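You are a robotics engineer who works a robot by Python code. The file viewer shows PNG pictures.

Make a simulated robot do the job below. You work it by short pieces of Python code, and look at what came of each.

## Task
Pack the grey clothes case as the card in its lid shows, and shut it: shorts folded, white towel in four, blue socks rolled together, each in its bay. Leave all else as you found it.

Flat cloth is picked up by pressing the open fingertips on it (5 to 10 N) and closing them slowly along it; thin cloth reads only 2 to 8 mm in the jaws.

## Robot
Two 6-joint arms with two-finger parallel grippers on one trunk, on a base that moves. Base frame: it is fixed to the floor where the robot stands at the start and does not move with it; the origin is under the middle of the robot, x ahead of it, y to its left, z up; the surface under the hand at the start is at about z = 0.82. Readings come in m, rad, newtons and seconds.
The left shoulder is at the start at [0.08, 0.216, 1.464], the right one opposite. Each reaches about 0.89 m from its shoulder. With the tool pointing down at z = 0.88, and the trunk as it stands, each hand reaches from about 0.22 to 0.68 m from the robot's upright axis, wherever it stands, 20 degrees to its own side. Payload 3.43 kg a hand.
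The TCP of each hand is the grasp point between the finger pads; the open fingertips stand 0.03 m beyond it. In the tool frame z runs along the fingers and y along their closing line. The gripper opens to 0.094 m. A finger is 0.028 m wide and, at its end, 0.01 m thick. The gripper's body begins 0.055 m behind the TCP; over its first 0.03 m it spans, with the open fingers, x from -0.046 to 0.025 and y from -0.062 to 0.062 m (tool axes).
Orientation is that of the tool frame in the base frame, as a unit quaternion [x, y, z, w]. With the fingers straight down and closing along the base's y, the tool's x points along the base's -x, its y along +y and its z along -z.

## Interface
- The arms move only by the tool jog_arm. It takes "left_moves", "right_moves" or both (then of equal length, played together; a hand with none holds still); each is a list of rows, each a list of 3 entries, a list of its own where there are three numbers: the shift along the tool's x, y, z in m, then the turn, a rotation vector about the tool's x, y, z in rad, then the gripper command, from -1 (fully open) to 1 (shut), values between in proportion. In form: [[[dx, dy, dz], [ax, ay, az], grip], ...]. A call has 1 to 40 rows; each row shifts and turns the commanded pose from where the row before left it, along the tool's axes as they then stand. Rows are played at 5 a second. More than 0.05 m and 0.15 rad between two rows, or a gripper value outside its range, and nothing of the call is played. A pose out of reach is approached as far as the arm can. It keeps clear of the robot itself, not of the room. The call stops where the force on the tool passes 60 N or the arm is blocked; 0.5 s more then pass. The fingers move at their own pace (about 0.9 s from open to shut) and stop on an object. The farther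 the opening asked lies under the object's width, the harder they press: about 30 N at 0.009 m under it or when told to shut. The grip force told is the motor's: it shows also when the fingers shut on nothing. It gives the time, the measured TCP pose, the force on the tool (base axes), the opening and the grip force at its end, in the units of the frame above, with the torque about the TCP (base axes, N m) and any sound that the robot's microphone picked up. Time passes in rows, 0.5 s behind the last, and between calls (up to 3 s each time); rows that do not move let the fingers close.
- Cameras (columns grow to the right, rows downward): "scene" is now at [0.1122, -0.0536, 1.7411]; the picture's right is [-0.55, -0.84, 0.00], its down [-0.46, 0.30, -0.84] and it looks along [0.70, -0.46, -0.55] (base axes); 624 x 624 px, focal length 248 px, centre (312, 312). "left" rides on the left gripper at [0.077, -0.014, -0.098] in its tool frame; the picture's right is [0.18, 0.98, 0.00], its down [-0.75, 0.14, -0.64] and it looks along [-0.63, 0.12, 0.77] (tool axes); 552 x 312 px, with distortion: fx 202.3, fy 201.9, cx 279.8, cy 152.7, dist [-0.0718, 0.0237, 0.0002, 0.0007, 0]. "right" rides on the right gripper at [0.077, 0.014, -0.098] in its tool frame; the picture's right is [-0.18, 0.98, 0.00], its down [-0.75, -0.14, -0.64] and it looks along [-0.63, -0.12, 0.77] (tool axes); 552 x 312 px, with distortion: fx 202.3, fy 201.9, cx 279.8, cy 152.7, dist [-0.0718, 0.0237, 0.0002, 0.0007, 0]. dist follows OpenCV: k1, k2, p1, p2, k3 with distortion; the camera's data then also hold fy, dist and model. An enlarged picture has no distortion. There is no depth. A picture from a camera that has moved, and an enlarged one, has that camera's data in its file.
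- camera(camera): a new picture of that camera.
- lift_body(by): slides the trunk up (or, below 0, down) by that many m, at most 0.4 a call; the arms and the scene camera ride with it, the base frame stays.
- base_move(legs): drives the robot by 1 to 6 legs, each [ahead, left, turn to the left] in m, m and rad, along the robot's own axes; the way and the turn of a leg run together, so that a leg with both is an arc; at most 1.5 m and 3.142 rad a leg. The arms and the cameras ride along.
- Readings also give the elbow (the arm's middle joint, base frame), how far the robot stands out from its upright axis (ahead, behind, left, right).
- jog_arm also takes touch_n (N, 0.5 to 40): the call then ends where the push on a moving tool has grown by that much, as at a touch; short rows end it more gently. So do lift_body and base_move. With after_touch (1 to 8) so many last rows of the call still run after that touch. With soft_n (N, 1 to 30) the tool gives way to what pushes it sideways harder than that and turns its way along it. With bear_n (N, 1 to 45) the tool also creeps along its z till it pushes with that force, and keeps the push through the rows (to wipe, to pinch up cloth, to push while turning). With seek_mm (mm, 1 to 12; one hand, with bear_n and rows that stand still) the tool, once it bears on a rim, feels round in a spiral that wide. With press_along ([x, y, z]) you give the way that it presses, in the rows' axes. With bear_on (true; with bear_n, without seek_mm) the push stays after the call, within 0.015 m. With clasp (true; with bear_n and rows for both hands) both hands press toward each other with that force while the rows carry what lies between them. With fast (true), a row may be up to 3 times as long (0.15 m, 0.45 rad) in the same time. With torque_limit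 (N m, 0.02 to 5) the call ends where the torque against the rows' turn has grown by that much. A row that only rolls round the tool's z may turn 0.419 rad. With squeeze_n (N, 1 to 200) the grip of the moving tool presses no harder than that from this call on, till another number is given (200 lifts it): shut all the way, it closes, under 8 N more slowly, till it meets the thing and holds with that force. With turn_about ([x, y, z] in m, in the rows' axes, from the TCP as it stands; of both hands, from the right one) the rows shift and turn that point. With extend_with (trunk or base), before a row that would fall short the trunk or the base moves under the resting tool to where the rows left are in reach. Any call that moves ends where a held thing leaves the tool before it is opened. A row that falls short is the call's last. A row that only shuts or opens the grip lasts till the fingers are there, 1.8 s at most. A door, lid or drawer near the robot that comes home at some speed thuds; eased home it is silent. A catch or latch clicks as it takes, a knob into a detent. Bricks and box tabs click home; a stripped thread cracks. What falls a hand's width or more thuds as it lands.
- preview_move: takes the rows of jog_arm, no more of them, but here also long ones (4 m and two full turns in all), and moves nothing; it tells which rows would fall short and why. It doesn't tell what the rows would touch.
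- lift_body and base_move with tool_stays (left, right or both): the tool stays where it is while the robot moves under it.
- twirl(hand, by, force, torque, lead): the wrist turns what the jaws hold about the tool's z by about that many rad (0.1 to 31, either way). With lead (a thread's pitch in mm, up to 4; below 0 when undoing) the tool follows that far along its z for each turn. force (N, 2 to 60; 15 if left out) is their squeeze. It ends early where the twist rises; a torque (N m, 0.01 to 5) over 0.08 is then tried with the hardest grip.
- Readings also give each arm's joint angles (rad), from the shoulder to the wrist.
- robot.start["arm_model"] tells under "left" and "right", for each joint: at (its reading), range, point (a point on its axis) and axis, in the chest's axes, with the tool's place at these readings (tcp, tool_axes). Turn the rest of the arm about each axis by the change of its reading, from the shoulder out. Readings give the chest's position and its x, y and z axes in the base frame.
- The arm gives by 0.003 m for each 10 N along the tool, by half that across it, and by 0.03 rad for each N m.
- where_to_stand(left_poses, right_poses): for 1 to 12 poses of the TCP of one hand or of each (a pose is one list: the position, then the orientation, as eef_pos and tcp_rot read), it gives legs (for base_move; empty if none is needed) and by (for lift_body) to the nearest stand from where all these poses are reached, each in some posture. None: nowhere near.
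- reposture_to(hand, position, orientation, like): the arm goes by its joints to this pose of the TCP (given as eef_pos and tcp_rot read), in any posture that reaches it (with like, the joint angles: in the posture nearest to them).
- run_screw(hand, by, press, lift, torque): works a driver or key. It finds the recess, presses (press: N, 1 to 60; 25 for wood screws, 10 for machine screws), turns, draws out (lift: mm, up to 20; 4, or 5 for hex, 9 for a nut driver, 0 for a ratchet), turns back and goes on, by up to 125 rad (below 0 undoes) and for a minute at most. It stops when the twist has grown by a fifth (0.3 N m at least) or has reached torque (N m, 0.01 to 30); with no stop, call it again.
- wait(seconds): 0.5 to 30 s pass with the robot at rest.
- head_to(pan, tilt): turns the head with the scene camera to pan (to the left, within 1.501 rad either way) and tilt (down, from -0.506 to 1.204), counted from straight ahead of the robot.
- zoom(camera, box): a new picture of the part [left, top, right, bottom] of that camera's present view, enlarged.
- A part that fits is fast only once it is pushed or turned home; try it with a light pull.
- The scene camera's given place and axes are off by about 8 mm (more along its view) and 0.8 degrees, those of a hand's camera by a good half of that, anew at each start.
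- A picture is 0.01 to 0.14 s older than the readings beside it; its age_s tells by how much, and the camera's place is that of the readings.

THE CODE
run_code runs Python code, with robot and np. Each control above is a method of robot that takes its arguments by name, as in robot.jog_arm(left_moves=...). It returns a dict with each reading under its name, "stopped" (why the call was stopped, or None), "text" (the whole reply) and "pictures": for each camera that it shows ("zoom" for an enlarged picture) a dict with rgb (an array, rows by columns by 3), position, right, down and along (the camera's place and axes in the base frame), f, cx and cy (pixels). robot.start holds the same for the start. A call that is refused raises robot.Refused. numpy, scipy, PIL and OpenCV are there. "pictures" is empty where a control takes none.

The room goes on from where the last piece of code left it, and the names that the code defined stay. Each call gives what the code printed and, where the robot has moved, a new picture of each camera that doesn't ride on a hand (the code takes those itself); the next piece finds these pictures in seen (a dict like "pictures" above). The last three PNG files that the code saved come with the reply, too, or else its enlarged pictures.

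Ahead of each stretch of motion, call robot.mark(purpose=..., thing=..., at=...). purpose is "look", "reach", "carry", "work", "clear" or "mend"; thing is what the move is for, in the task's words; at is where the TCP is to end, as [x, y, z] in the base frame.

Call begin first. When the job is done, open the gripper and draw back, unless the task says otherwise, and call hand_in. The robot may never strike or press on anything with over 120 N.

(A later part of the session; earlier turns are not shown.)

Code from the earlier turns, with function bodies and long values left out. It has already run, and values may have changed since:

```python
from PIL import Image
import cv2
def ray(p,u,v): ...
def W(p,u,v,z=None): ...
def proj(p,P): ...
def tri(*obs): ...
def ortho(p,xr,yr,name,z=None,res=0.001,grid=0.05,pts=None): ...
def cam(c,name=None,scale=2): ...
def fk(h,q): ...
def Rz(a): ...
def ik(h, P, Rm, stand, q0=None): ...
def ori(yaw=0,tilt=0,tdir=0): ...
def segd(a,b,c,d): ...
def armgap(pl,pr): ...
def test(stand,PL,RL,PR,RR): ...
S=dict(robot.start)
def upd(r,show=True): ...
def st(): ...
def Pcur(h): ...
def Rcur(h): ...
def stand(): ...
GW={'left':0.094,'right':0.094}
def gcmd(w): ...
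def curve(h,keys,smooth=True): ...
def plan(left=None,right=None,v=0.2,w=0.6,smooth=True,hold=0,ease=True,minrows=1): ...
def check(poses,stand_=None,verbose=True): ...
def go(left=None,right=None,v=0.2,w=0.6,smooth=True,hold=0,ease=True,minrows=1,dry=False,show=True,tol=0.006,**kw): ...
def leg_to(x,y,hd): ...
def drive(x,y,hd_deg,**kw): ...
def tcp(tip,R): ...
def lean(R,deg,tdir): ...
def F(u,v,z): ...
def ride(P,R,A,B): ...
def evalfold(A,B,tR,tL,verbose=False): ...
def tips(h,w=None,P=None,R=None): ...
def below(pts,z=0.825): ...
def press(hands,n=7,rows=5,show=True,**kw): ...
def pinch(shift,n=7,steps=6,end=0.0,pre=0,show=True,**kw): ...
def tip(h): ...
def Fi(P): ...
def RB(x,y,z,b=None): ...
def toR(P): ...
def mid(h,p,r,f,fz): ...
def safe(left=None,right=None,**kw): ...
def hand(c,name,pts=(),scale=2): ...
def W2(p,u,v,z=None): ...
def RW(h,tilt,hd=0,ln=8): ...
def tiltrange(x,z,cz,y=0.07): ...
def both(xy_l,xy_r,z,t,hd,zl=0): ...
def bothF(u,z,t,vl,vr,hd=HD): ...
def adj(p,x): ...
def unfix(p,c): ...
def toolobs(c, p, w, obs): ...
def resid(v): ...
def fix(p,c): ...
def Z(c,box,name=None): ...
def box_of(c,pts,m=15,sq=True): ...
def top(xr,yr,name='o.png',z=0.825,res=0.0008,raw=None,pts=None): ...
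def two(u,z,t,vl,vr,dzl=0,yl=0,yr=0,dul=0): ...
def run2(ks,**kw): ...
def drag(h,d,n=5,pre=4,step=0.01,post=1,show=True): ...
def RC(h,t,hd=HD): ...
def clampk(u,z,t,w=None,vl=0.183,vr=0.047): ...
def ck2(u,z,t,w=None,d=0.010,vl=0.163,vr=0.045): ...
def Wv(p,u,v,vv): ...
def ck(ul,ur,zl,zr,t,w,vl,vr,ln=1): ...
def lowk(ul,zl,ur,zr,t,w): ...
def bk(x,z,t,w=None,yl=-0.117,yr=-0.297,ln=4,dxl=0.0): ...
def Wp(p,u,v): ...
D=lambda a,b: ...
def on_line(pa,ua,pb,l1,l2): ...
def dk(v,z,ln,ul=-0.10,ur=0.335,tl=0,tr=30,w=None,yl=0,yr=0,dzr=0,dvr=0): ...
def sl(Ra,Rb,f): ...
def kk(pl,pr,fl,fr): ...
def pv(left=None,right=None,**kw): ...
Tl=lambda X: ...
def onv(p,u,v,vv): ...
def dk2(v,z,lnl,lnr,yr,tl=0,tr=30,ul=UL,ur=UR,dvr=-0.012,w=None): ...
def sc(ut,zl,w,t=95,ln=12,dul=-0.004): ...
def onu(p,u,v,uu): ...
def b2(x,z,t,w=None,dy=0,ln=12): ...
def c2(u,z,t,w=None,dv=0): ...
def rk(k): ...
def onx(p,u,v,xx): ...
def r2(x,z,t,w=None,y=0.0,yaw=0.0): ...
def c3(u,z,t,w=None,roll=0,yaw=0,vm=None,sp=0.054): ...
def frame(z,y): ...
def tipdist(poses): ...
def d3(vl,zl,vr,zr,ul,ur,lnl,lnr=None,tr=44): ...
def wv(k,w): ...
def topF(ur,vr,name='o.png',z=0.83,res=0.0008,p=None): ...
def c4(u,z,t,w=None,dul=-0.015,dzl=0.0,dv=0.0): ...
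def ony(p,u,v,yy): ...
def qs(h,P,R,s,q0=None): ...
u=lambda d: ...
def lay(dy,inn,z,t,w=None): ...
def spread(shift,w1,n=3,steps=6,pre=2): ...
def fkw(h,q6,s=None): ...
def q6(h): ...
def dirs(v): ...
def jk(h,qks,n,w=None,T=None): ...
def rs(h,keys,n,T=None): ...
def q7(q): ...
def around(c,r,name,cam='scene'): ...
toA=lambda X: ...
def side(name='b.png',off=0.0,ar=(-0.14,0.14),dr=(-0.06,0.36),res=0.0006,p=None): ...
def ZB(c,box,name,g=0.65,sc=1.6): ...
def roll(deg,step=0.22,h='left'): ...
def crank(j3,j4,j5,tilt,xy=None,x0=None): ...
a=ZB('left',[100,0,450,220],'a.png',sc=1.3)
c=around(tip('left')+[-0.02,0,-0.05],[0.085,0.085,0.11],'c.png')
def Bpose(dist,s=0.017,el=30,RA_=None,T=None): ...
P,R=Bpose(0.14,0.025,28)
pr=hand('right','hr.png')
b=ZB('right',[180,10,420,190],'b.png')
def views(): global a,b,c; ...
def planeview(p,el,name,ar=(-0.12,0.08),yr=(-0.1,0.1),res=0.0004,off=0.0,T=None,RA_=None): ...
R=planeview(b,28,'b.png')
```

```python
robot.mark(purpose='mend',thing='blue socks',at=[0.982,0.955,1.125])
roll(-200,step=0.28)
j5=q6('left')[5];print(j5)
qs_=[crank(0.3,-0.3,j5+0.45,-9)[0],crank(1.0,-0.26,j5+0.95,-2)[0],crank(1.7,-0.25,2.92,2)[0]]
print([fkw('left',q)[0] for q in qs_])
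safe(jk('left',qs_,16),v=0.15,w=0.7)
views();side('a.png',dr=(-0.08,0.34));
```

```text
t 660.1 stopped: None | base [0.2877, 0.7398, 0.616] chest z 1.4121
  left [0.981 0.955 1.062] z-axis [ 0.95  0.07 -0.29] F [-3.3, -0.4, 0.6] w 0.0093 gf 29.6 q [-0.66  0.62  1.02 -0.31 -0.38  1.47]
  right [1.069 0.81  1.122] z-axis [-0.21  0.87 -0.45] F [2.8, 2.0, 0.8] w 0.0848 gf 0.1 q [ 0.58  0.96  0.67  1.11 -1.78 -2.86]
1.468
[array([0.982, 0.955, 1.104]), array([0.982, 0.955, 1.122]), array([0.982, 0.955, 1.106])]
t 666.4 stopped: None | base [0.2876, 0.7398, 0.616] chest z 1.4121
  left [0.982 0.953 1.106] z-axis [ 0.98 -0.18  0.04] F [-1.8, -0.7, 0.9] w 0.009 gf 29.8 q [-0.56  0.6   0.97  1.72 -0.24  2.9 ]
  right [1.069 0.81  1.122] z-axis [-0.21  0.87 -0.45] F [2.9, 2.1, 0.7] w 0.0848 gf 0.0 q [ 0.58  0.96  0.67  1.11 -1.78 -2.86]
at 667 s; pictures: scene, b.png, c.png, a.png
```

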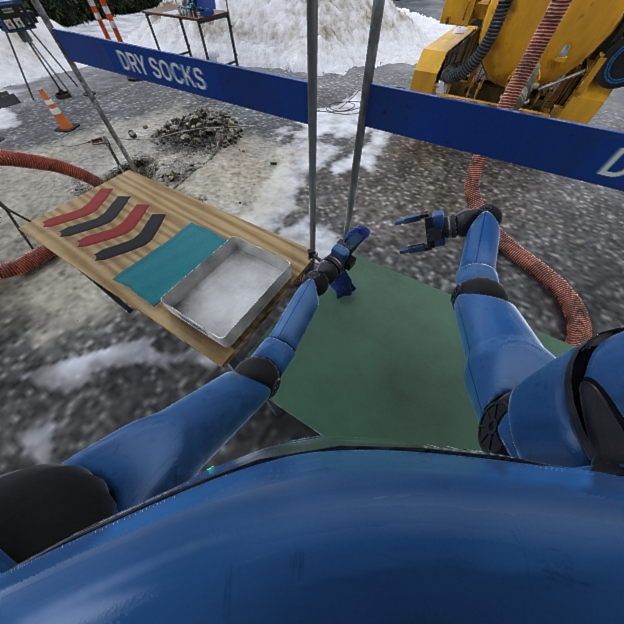

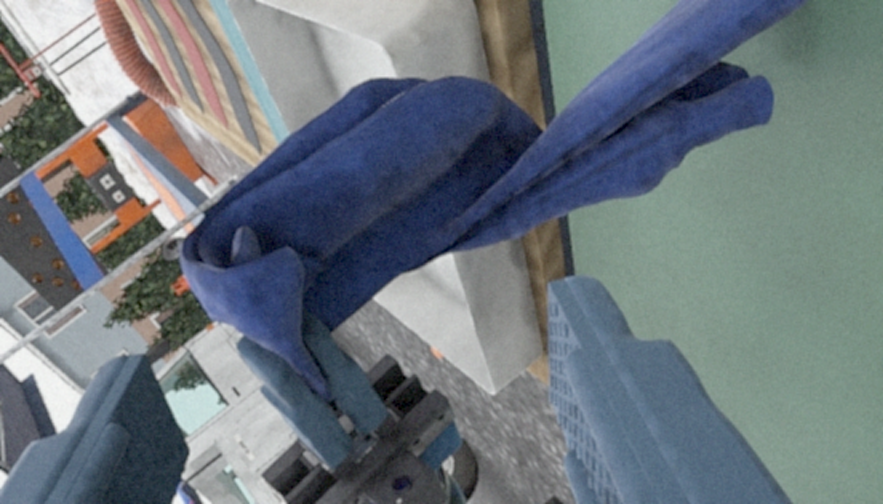

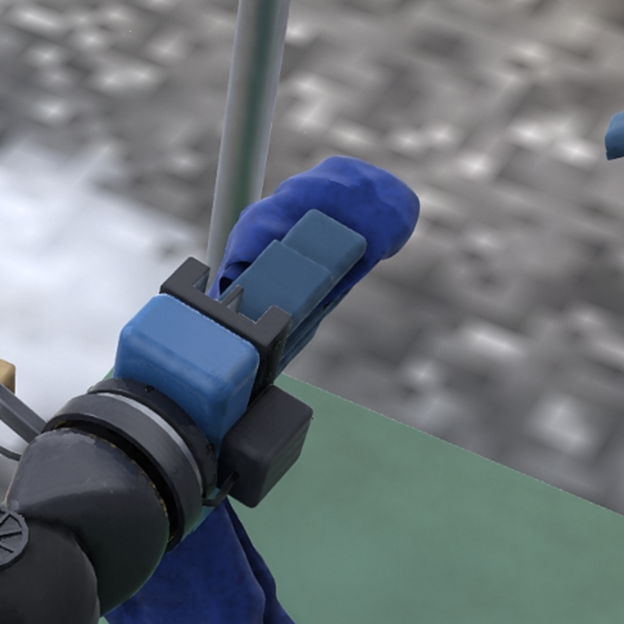

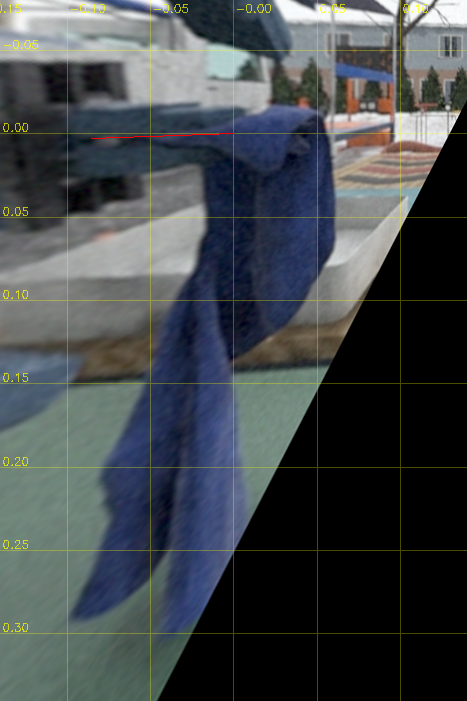

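```python
robot.mark(purpose='work',thing='blue socks',at=Pcur('left').tolist())
roll(130,step=0.2);views();side('a.png',dr=(-0.08,0.30));
```

```text
t 670.0 stopped: None | base [0.2876, 0.7398, 0.616] chest z 1.4121
  left [0.981 0.954 1.106] z-axis [ 0.98 -0.19  0.04] F [-1.5, -1.4, 1.0] w 0.009 gf 30.2 q [-0.56  0.6   0.97  1.7  -0.25  0.66]
  right [1.069 0.81  1.122] z-axis [-0.21  0.87 -0.45] F [2.8, 2.1, 0.7] w 0.0848 gf 0.1 q [ 0.58  0.96  0.67  1.11 -1.78 -2.86]
at 671 s; pictures: scene, b.png, c.png, a.png
```

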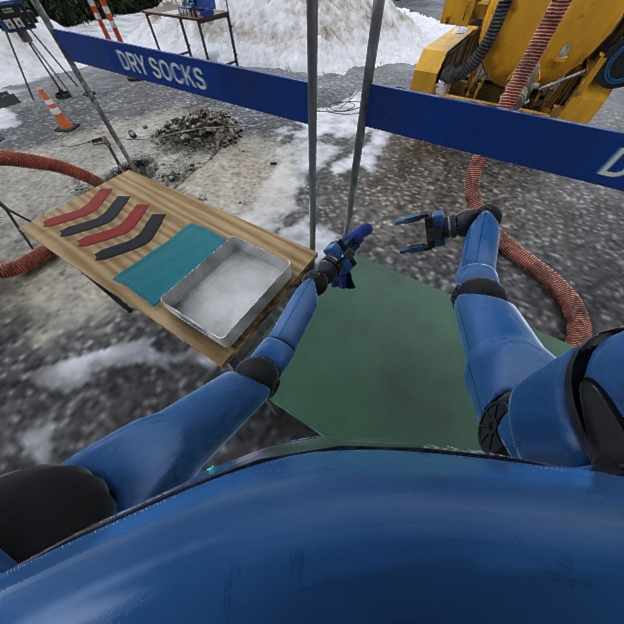

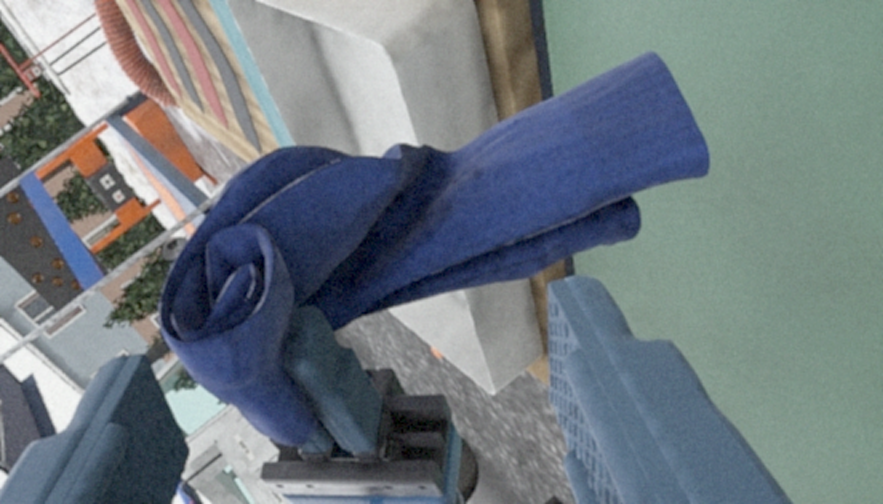

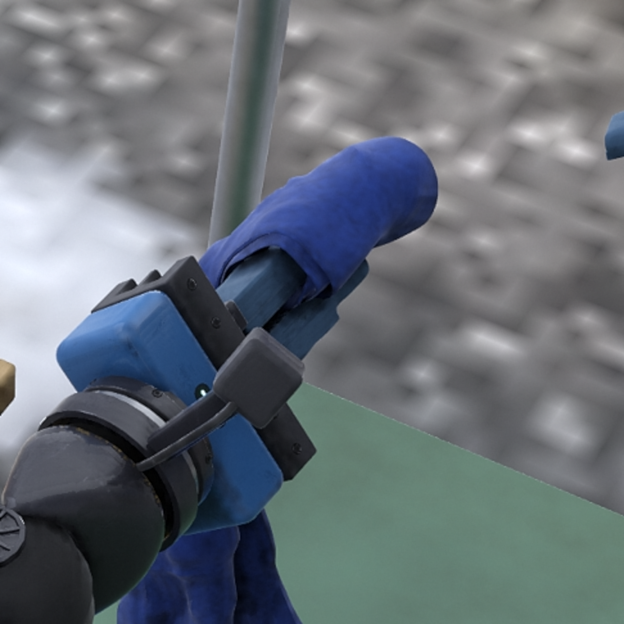

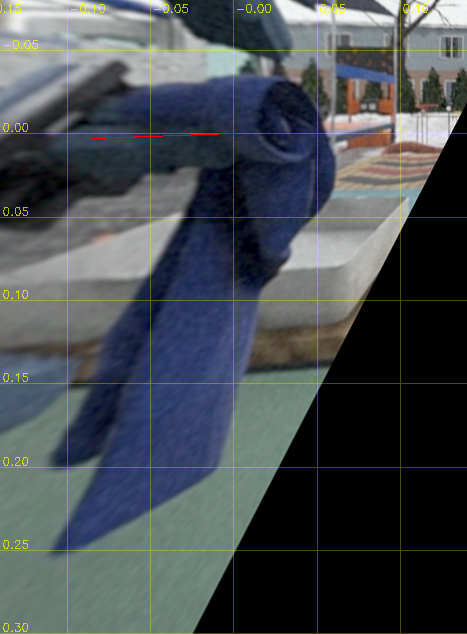

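```python
roll(120,step=0.2);views();side('a.png',dr=(-0.08,0.30));
```

```text
t 674.3 stopped: None | base [0.2876, 0.7398, 0.616] chest z 1.4121
  left [0.982 0.954 1.106] z-axis [ 0.98 -0.19  0.04] F [-4.2, -0.5, -0.4] w 0.0093 gf 29.7 q [-0.56  0.6   0.97  1.71 -0.25 -1.45]
  right [1.069 0.81  1.122] z-axis [-0.21  0.87 -0.45] F [2.8, 2.2, 0.7] w 0.0848 gf 0.0 q [ 0.58  0.96  0.67  1.11 -1.78 -2.86]
at 676 s; pictures: scene, b.png, c.png, a.png
```

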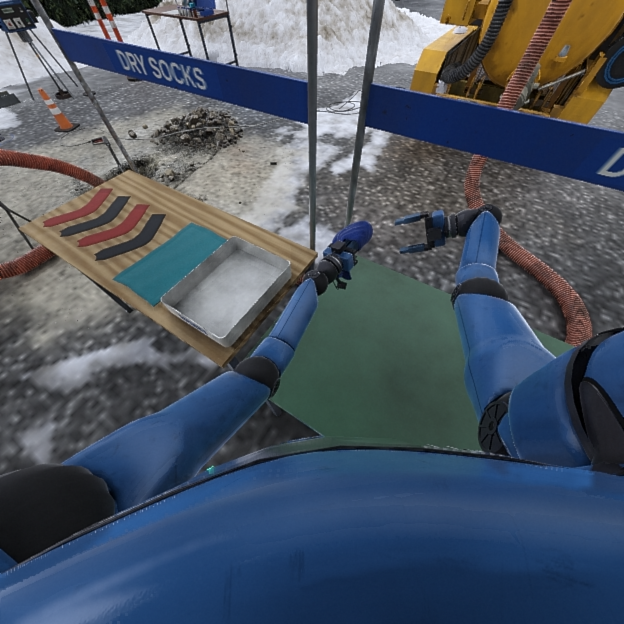

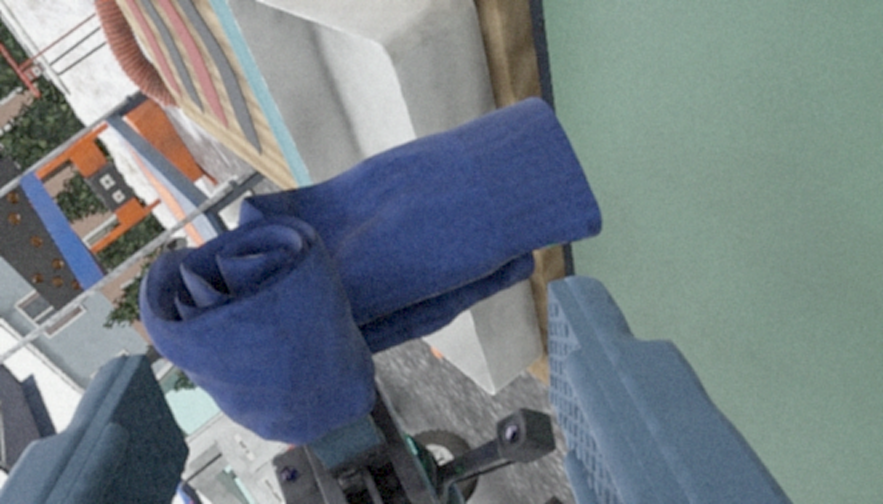

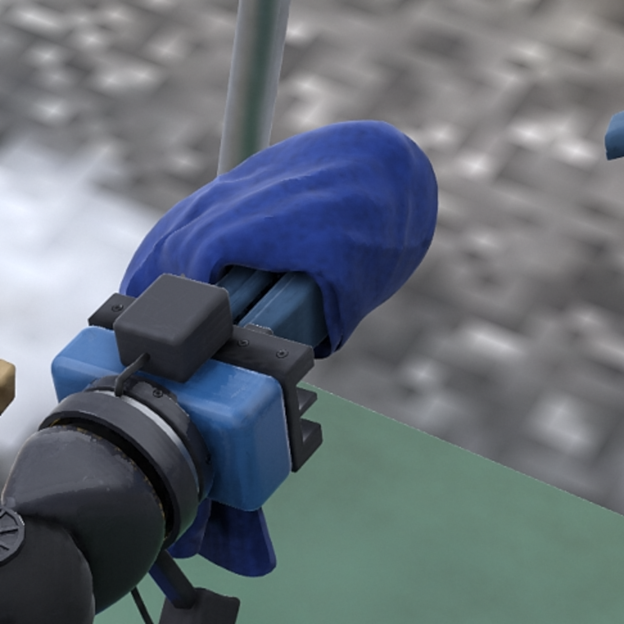

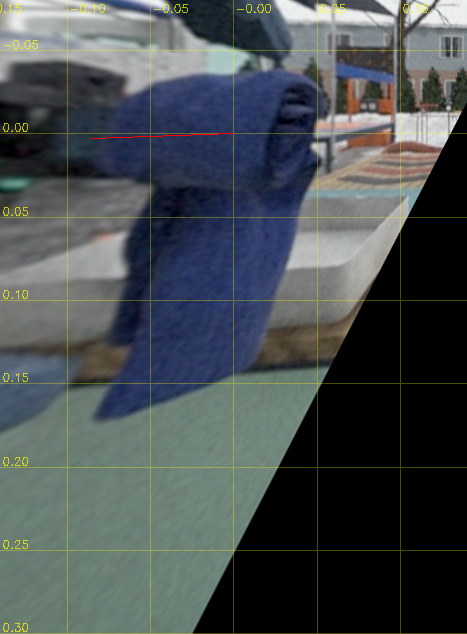

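```python
roll(80,step=0.2)
j5=q6('left')[5]
qs_=[crank(1.2,-0.25,j5,-1)[0],crank(0.6,-0.25,j5,-4)[0]]
print([fkw('left',q)[0] for q in qs_])
safe(jk('left',qs_,8),v=0.15,w=0.7)
views();side('a2.png',dr=(-0.08,0.22));
```

```text
t 680.7 stopped: None | base [0.2876, 0.7398, 0.616] chest z 1.4121
  left [0.981 0.954 1.106] z-axis [ 0.98 -0.19  0.03] F [-2.2, -1.5, 0.3] w 0.0093 gf 29.9 q [-0.56  0.6   0.98  1.67 -0.25 -2.81]
  right [1.069 0.81  1.122] z-axis [-0.21  0.87 -0.45] F [2.8, 2.3, 0.7] w 0.0848 gf 0.1 q [ 0.58  0.96  0.67  1.11 -1.78 -2.86]
[array([0.982, 0.955, 1.116]), array([0.982, 0.955, 1.124])]
t 683.3 stopped: None | base [0.2876, 0.7398, 0.616] chest z 1.4121
  left [0.982 0.954 1.123] z-axis [ 0.99 -0.11 -0.06] F [-2.7, -0.7, 0.1] w 0.0093 gf 30.2 q [-0.59  0.59  1.12  0.61 -0.24 -2.82]
  right [1.069 0.81  1.122] z-axis [-0.21  0.87 -0.45] F [2.8, 2.2, 0.7] w 0.0848 gf 0.0 q [ 0.58  0.96  0.67  1.11 -1.78 -2.86]
at 685 s; pictures: scene, c.png, a.png, a2.png
```

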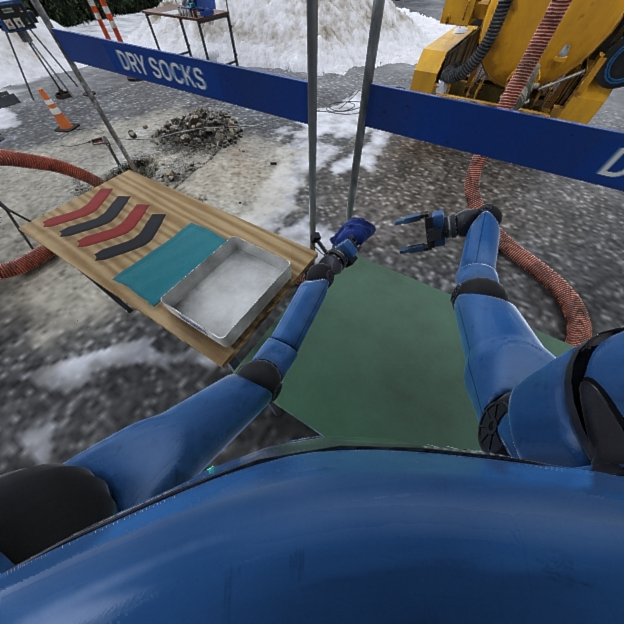

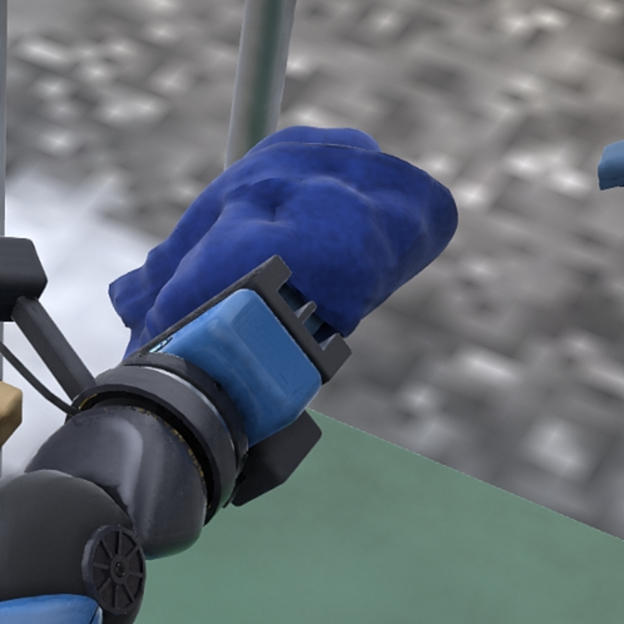

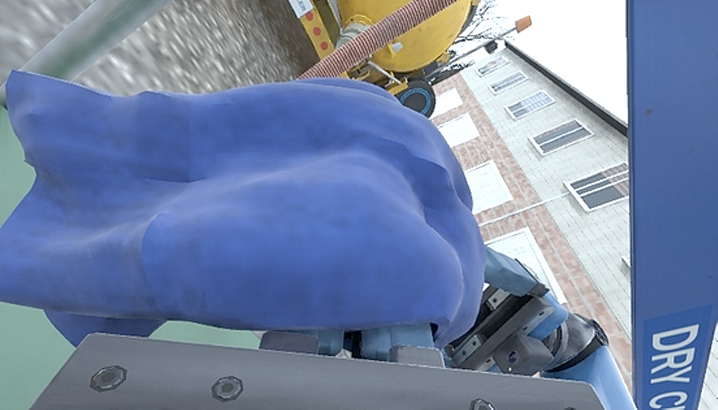

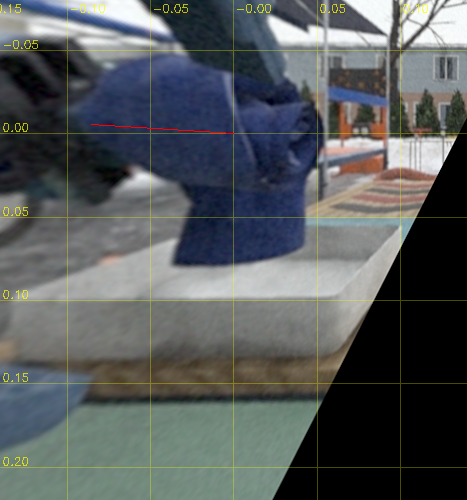

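```python
b=ZB('right',[190,30,370,170],'b.png');planeview(b,15,'a.png',ar=(-0.12,0.09),yr=(-0.08,0.12));planeview(c,70,'c.png',ar=(-0.12,0.09));
```

```text
at 688 s; pictures: b.png, a.png, c.png
```

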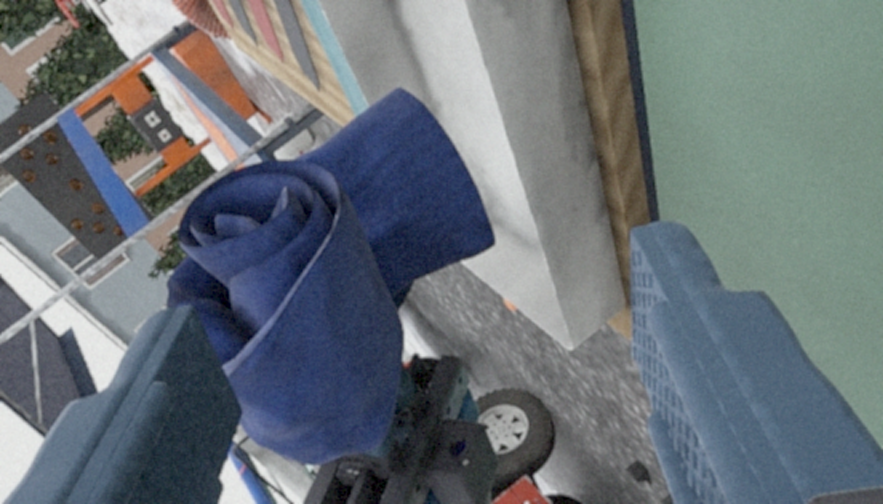

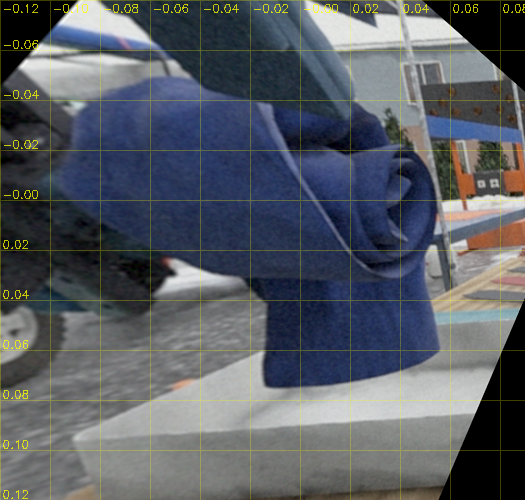

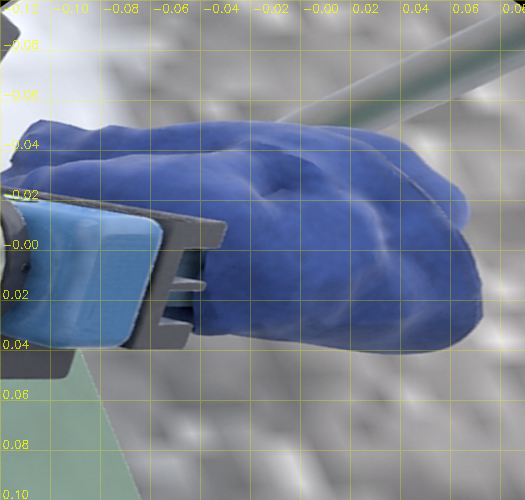

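```python
j5=q6('left')[5]
qe=crank(-0.1,-0.25,j5,-6)[0];Pe,Re,_=fkw('left',qe);Te=Pe+0.03*Re[:,2];print(qe,Pe,dirs(Re[:,2]),dirs(Re[:,0]))
for el in (20,30):
  for d in (0.07,-0.025):
    P,R=Bpose(d,-0.002,el,Re,Te);print(el,d,P,*qs('right',P,R,stand(),S['right_joint angles']))
P,R=Bpose(0.075,-0.002,22,Re,Te)
kl=jk('left',[qe],8);kr=rs('right',[(P,R,0.092)],8)
safe(kl,kr,v=0.12,w=0.5)
pr=hand('right','hr.png');c=around(tip('left')+[-0.01,-0.03,-0.02],[0.085,0.1,0.08],'c.png');a=ZB('left',[100,0,450,220],'a.png',sc=1.3)
```

```text
[-0.632  0.585  1.13  -0.1   -0.25  -2.819] [0.982 0.955 1.118] (0.5, -6.0) (65.8, 75.9)
20 0.07 [1.015 0.862 1.149] [ 0.51  0.62  1.32  1.23 -1.64 -2.66] 0.0 [0.72 0.64 1.14]
20 -0.025 [1.01  0.951 1.117] [ 0.35  0.64  1.18  1.18 -1.46 -2.72] 0.0 [0.71 0.67 1.14]
30 0.07 [1.016 0.869 1.165] [ 0.47  0.68  1.36  1.07 -1.74 -2.57] 0.0 [0.73 0.65 1.16]
30 -0.025 [1.011 0.951 1.118] [ 0.32  0.68  1.21  1.01 -1.55 -2.63] 0.0 [0.72 0.68 1.15]
t 693.0 stopped: None | base [0.2876, 0.7398, 0.616] chest z 1.4121
  left [0.981 0.954 1.118] z-axis [ 0.99  0.01 -0.1 ] F [-2.4, -1.7, -2.8] w 0.0093 gf 30.4 q [-0.63  0.58  1.13 -0.09 -0.25 -2.83]
  right [1.016 0.858 1.154] z-axis [-0.05  0.92 -0.38] F [2.0, 1.3, -2.5] w 0.0899 gf 0.0 q [ 0.51  0.64  1.32  1.19 -1.67 -2.64]
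at 694 s; pictures: scene, hr.png, c.png, a.png
```

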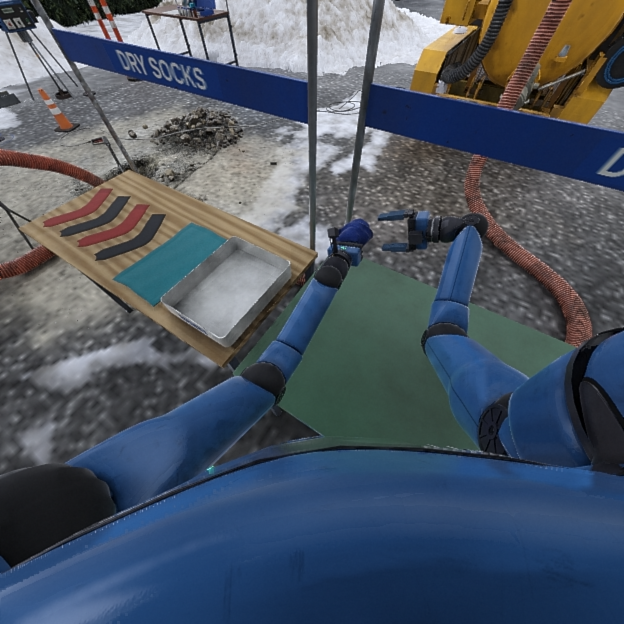

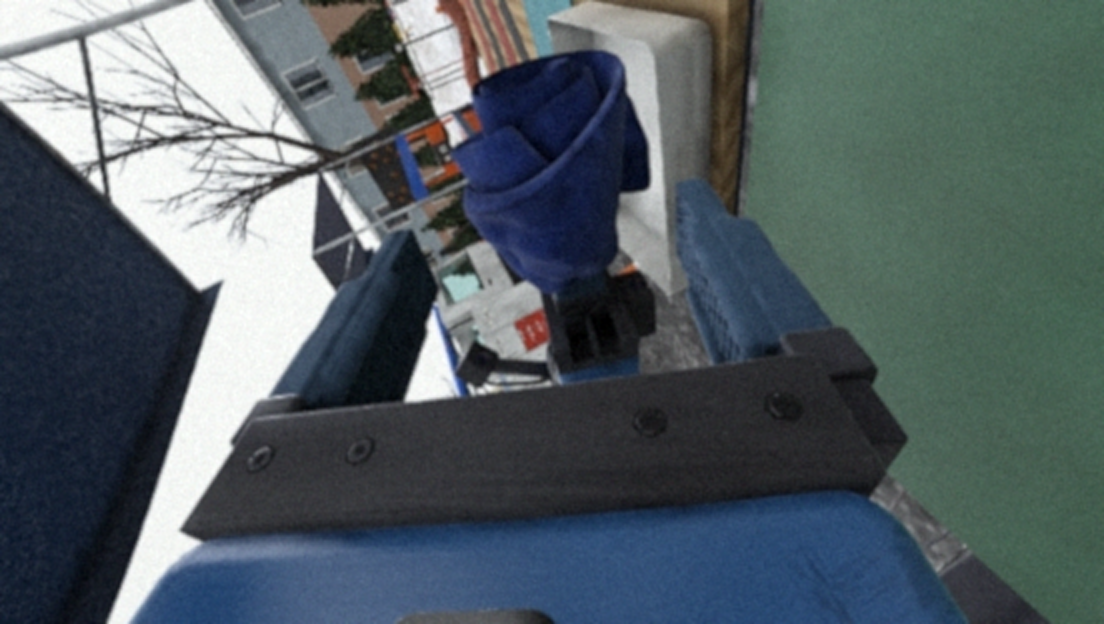

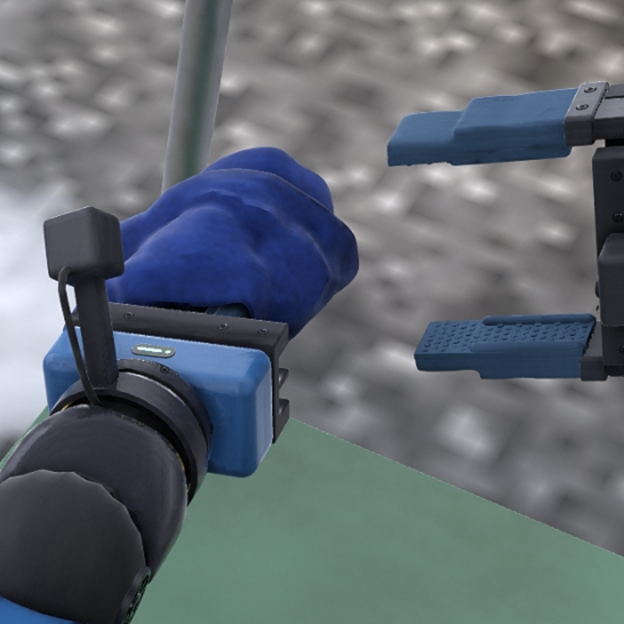

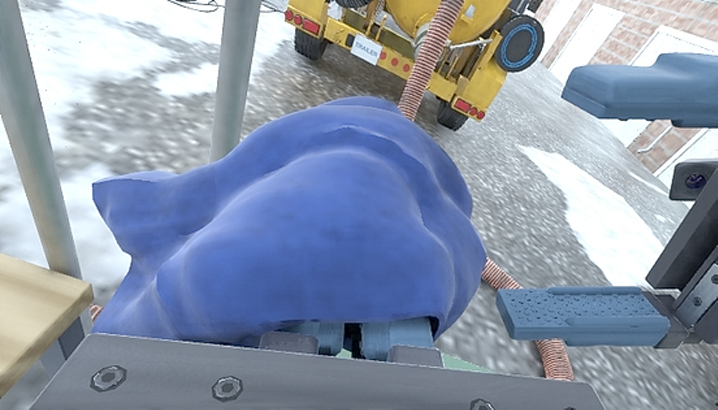

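```python
planeview(pr,22,'b.png',ar=(-0.12,0.09),yr=(-0.08,0.09))
TA=tip('left');Pq,Rq=Bpose(0,0,22);toB=lambda X:Rq.T@(X-TA)
print('top edge',[(toB(X),e) for X,e in [tri((a,340/1.3,128/1.3),(c,252,192))]])
print('corner',[(toB(X),e) for X,e in [tri((pr,452/2,152/2),(c,215,172))]])
print('right bulge',[(toB(X),e) for X,e in [tri((pr,545/2,175/2),(c,357,255))]])
```

```text
top edge [(array([ 0.015, -0.029,  0.003]), [0.008262602415111703, 0.008262602415111711])]
corner [(array([ 0.007, -0.044,  0.01 ]), [0.006994204209572238, 0.006994204209572121])]
right bulge [(array([ 0.009,  0.005, -0.048]), [0.005311021611678394, 0.005311021611677855])]
at 694 s; pictures: b.png
```

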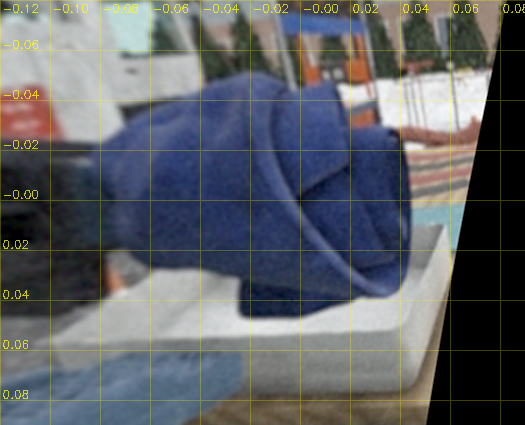

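```python
P1,R1=Bpose(0.04,-0.018,22);P2,R2=Bpose(-0.028,-0.019,22);yb=R1[:,1]
robot.mark(purpose='reach',thing='blue socks',at=P2.tolist())
safe(right=[(P1-0.010*yb,R1,0.094),(P2-0.010*yb,R2,0.094)],v=0.08)
safe(right=[(P2-0.002*yb,R2,0.058)],v=0.02,hold=2,minrows=4)
pr=hand('right','hr.png');c=around(tip('left')+[-0.01,-0.02,-0.02],[0.085,0.1,0.08],'c.png');a=ZB('left',[100,0,450,220],'a.png',sc=1.3)
```

```text
t 697.2 stopped: None | base [0.2876, 0.7398, 0.616] chest z 1.4121
  left [0.981 0.954 1.117] z-axis [ 0.99  0.01 -0.1 ] F [-2.4, -1.7, -2.9] w 0.0093 gf 30.0 q [-0.63  0.58  1.13 -0.09 -0.25 -2.83]
  right [0.992 0.956 1.127] z-axis [-0.04  0.93 -0.37] F [3.1, 2.5, 1.3] w 0.0938 gf 0.1 q [ 0.33  0.6   1.31  1.13 -1.48 -2.63]
t 698.5 stopped: None | base [0.2876, 0.7398, 0.616] chest z 1.4121
  left [0.981 0.954 1.117] z-axis [ 0.99  0.01 -0.11] F [-2.3, -2.7, -3.0] w 0.0093 gf 29.9 q [-0.63  0.58  1.13 -0.09 -0.25 -2.83]
  right [0.992 0.953 1.119] z-axis [-0.04  0.93 -0.37] F [1.8, 4.6, 1.4] w 0.0582 gf 1.7 q [ 0.33  0.59  1.29  1.14 -1.48 -2.65]
at 699 s; pictures: scene, hr.png, c.png, a.png
```

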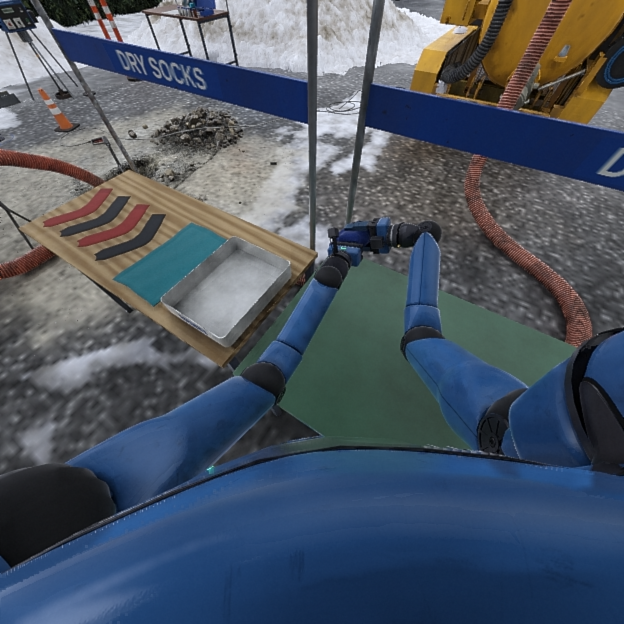

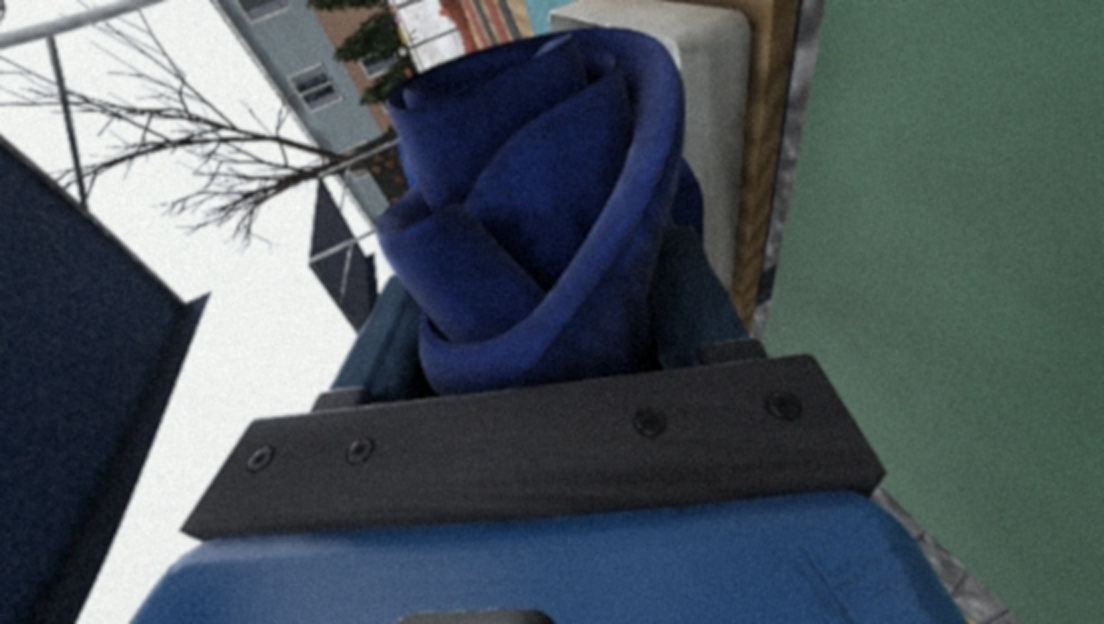

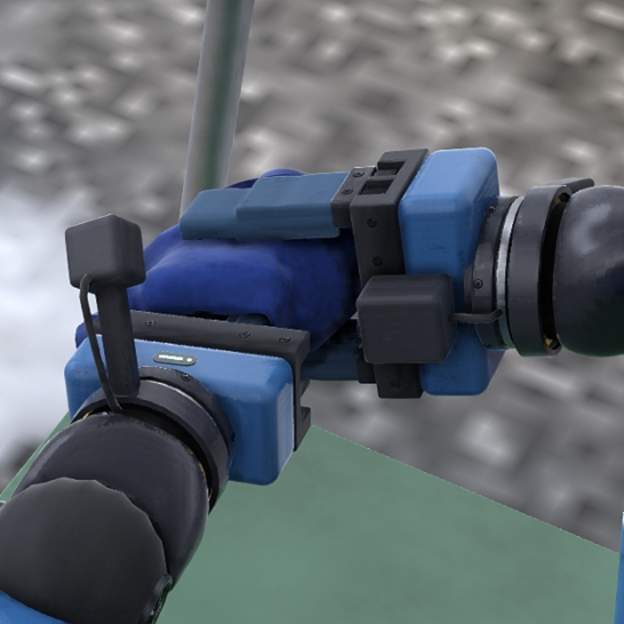

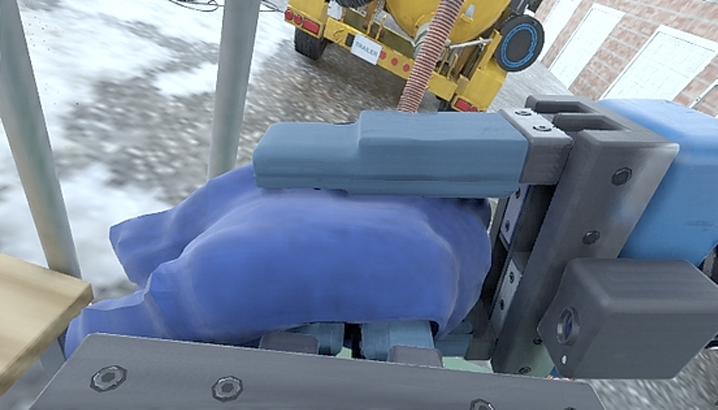

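```python
robot.mark(purpose='clear',thing='blue socks',at=(Pcur('left')-0.12*Rcur('left')[:,2]).tolist())
go([(None,None,0.018)],hold=2)
zA=Rcur('left')[:,2].copy();PAx=Pcur('left').copy()
safe([(PAx-0.02*zA,None,None)],v=0.025,hold=1)
pr=hand('right','hr.png');c=around(tip('left')+[-0.0,-0.02,-0.02],[0.085,0.1,0.08],'c.png');a=ZB('left',[100,0,450,220],'a.png',sc=1.3)
```

```text
t 700.2 stopped: None | base [0.2876, 0.7398, 0.616] chest z 1.4121
  left [0.982 0.953 1.118] z-axis [ 0.99  0.01 -0.11] F [-2.3, -1.0, -3.3] w 0.0173 gf 0.0 q [-0.64  0.59  1.13 -0.14 -0.26 -2.79]
  right [0.992 0.952 1.119] z-axis [-0.04  0.93 -0.37] F [2.2, 3.6, 0.4] w 0.0582 gf 0.4 q [ 0.33  0.59  1.29  1.14 -1.48 -2.65]
t 701.7 stopped: None | base [0.2876, 0.7398, 0.616] chest z 1.4121
  left [0.962 0.954 1.119] z-axis [ 0.99  0.01 -0.11] F [-0.5, -2.0, -1.1] w 0.0173 gf 0.1 q [-0.64  0.52  1.25 -0.12 -0.31 -2.81]
  right [0.992 0.952 1.119] z-axis [-0.04  0.93 -0.37] F [1.9, 3.1, -0.5] w 0.0582 gf 0.3 q [ 0.33  0.59  1.29  1.14 -1.48 -2.65]
at 702 s; pictures: scene, hr.png, c.png, a.png
```

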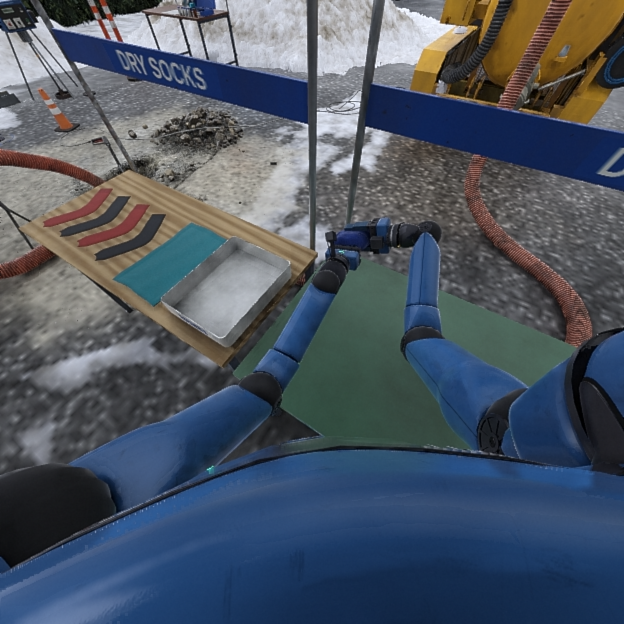

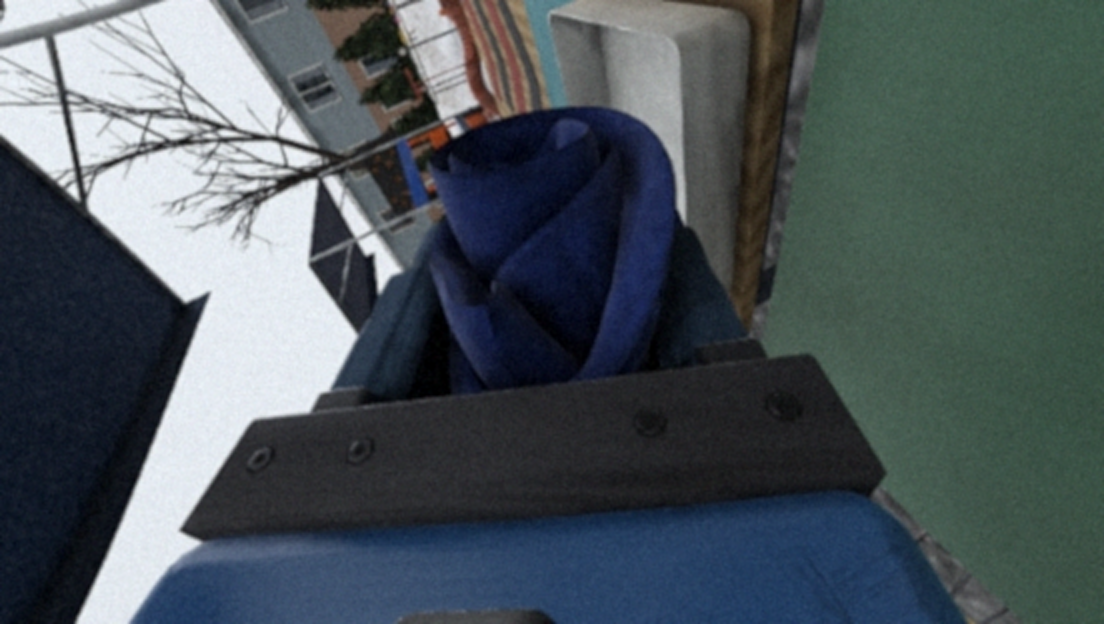

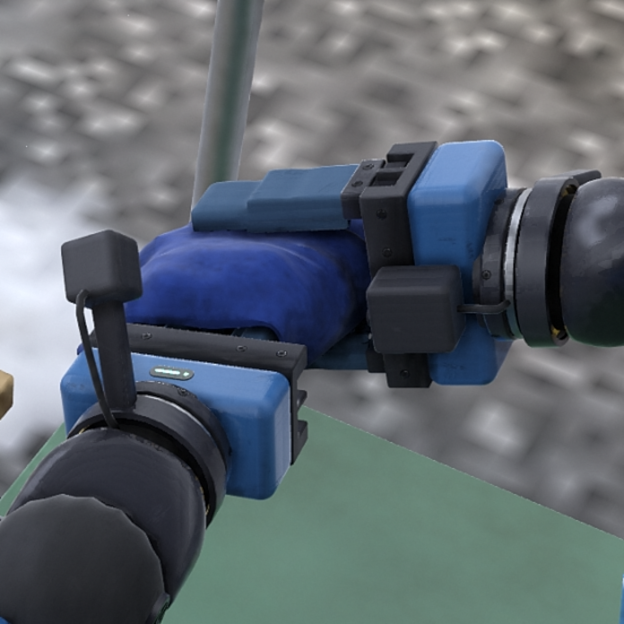

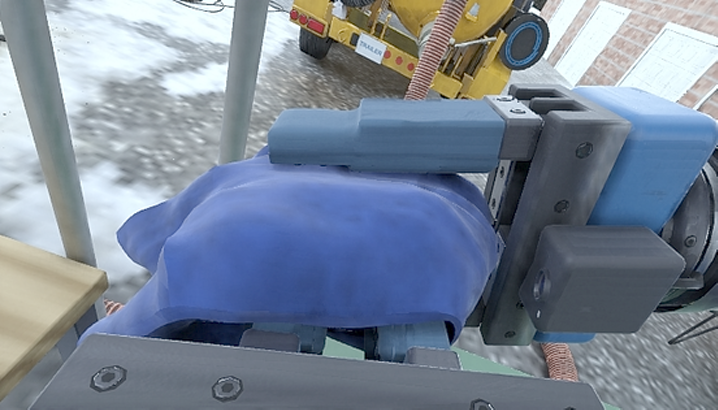

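```python
robot.mark(purpose='mend',thing='blue socks',at=(Pcur('right')-0.023*zA).tolist())
Pb=Pcur('right').copy()
safe(right=[(Pb-0.005*yb,None,0.082),(Pb-0.007*yb-0.008*zA,None,None),(Pb-0.007*yb-0.023*zA,None,None)],v=0.025,hold=1)
print(Rq.T@(tip('right')-tip('left')))
pr=hand('right','hr.png');a=ZB('left',[100,0,450,220],'a.png',sc=1.3)
```

```text
t 704.5 stopped: None | base [0.2876, 0.7398, 0.616] chest z 1.4121
  left [0.961 0.953 1.119] z-axis [ 0.99  0.02 -0.11] F [-1.5, -1.3, -0.7] w 0.0176 gf 0.1 q [-0.64  0.52  1.25 -0.12 -0.31 -2.8 ]
  right [0.97  0.956 1.128] z-axis [-0.04  0.93 -0.37] F [4.4, 2.6, -0.6] w 0.0822 gf 0.1 q [ 0.32  0.54  1.41  1.12 -1.49 -2.58]
[-0.022 -0.01   0.028]
at 705 s; pictures: scene, hr.png, a.png
```

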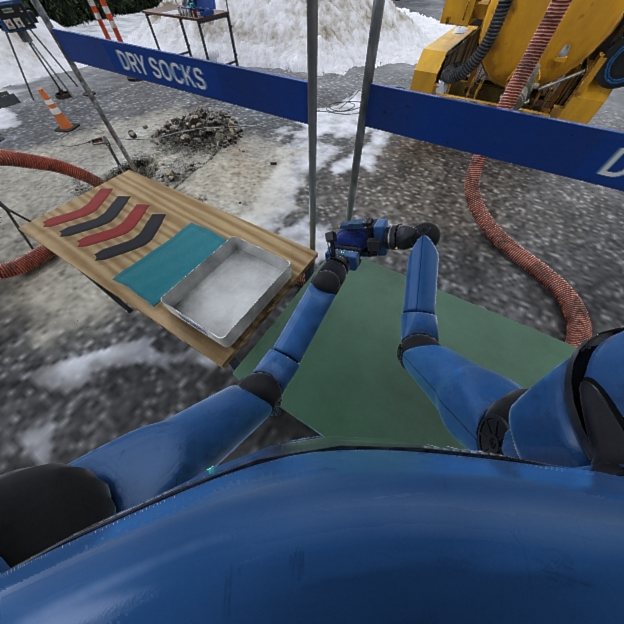

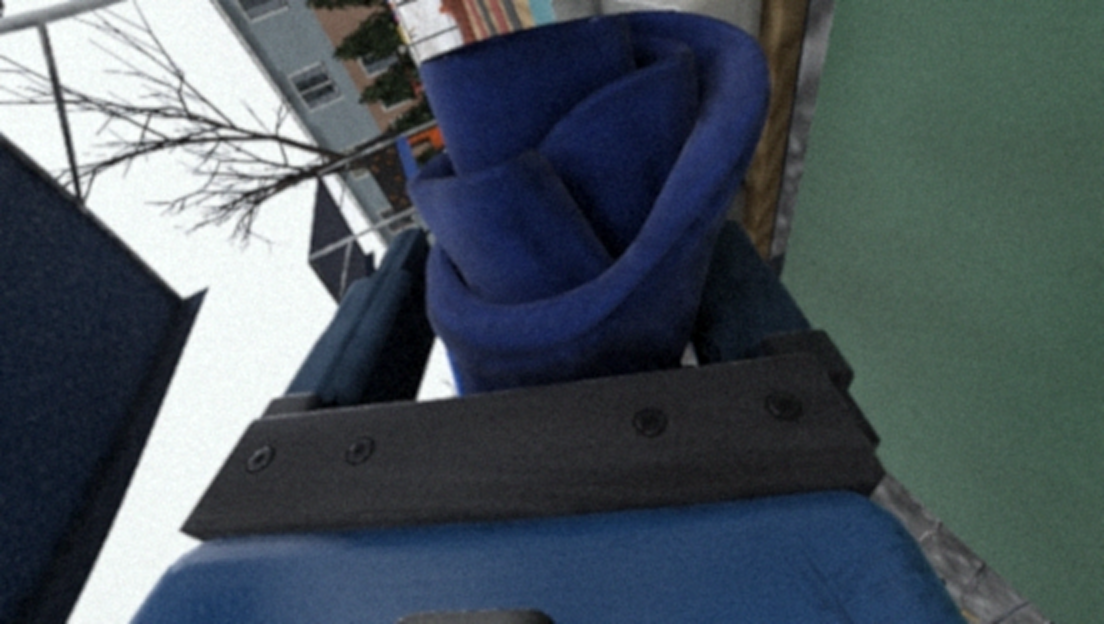

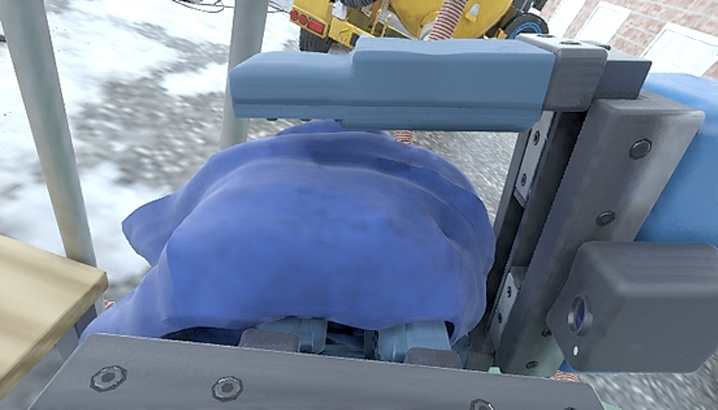

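```python
Pb=Pcur('right').copy()
safe(right=[(Pb+0.009*yb,None,0.058)],v=0.02,minrows=3)
g=gcmd(0.0);z=[0,0,0]
r=upd(robot.jog_arm(right_moves=[[z,z,g]]*6,squeeze_n=5));GW['right']=0.0
pr=hand('right','hr0.png')
robot.mark(purpose='clear',thing='blue socks',at=(Pcur('left')-0.11*zA).tolist())
PAx=Pcur('left').copy()
safe([(PAx-0.022*zA,None,None)],v=0.02,hold=1)
pr=hand('right','hr.png');a=ZB('left',[100,0,450,220],'a.png',sc=1.3)
```

```text
t 708.3 stopped: None | base [0.2877, 0.7398, 0.616] chest z 1.4121
  left [0.961 0.953 1.119] z-axis [ 0.99  0.01 -0.11] F [-2.1, -1.6, -1.4] w 0.0176 gf 0.1 q [-0.64  0.52  1.25 -0.12 -0.31 -2.8 ]
  right [0.97  0.952 1.12 ] z-axis [-0.04  0.93 -0.37] F [3.0, 2.9, -0.1] w 0.0582 gf 0.4 q [ 0.32  0.53  1.4   1.13 -1.49 -2.6 ]
t 710.5 stopped: None | base [0.2877, 0.7398, 0.616] chest z 1.4121
  left [0.961 0.953 1.119] z-axis [ 0.99  0.01 -0.11] F [-3.1, -2.6, -0.4] w 0.0176 gf 0.0 q [-0.64  0.52  1.25 -0.12 -0.31 -2.8 ]
  right [0.97  0.952 1.12 ] z-axis [-0.05  0.93 -0.37] F [2.4, 2.5, -0.1] w 0.0544 gf 2.7 q [ 0.32  0.53  1.4   1.13 -1.49 -2.6 ]
t 712.7 stopped: None | base [0.2876, 0.7398, 0.616] chest z 1.4121
  left [0.94  0.953 1.121] z-axis [ 0.99  0.01 -0.11] F [1.5, -1.2, -2.7] w 0.0176 gf 0.1 q [-0.64  0.45  1.36 -0.11 -0.36 -2.82]
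  right [0.969 0.952 1.12 ] z-axis [-0.05  0.93 -0.37] F [1.3, 1.7, 0.9] w 0.0522 gf 2.7 q [ 0.32  0.53  1.4   1.13 -1.5  -2.6 ]
at 713 s; pictures: scene, hr0.png, hr.png, a.png
```

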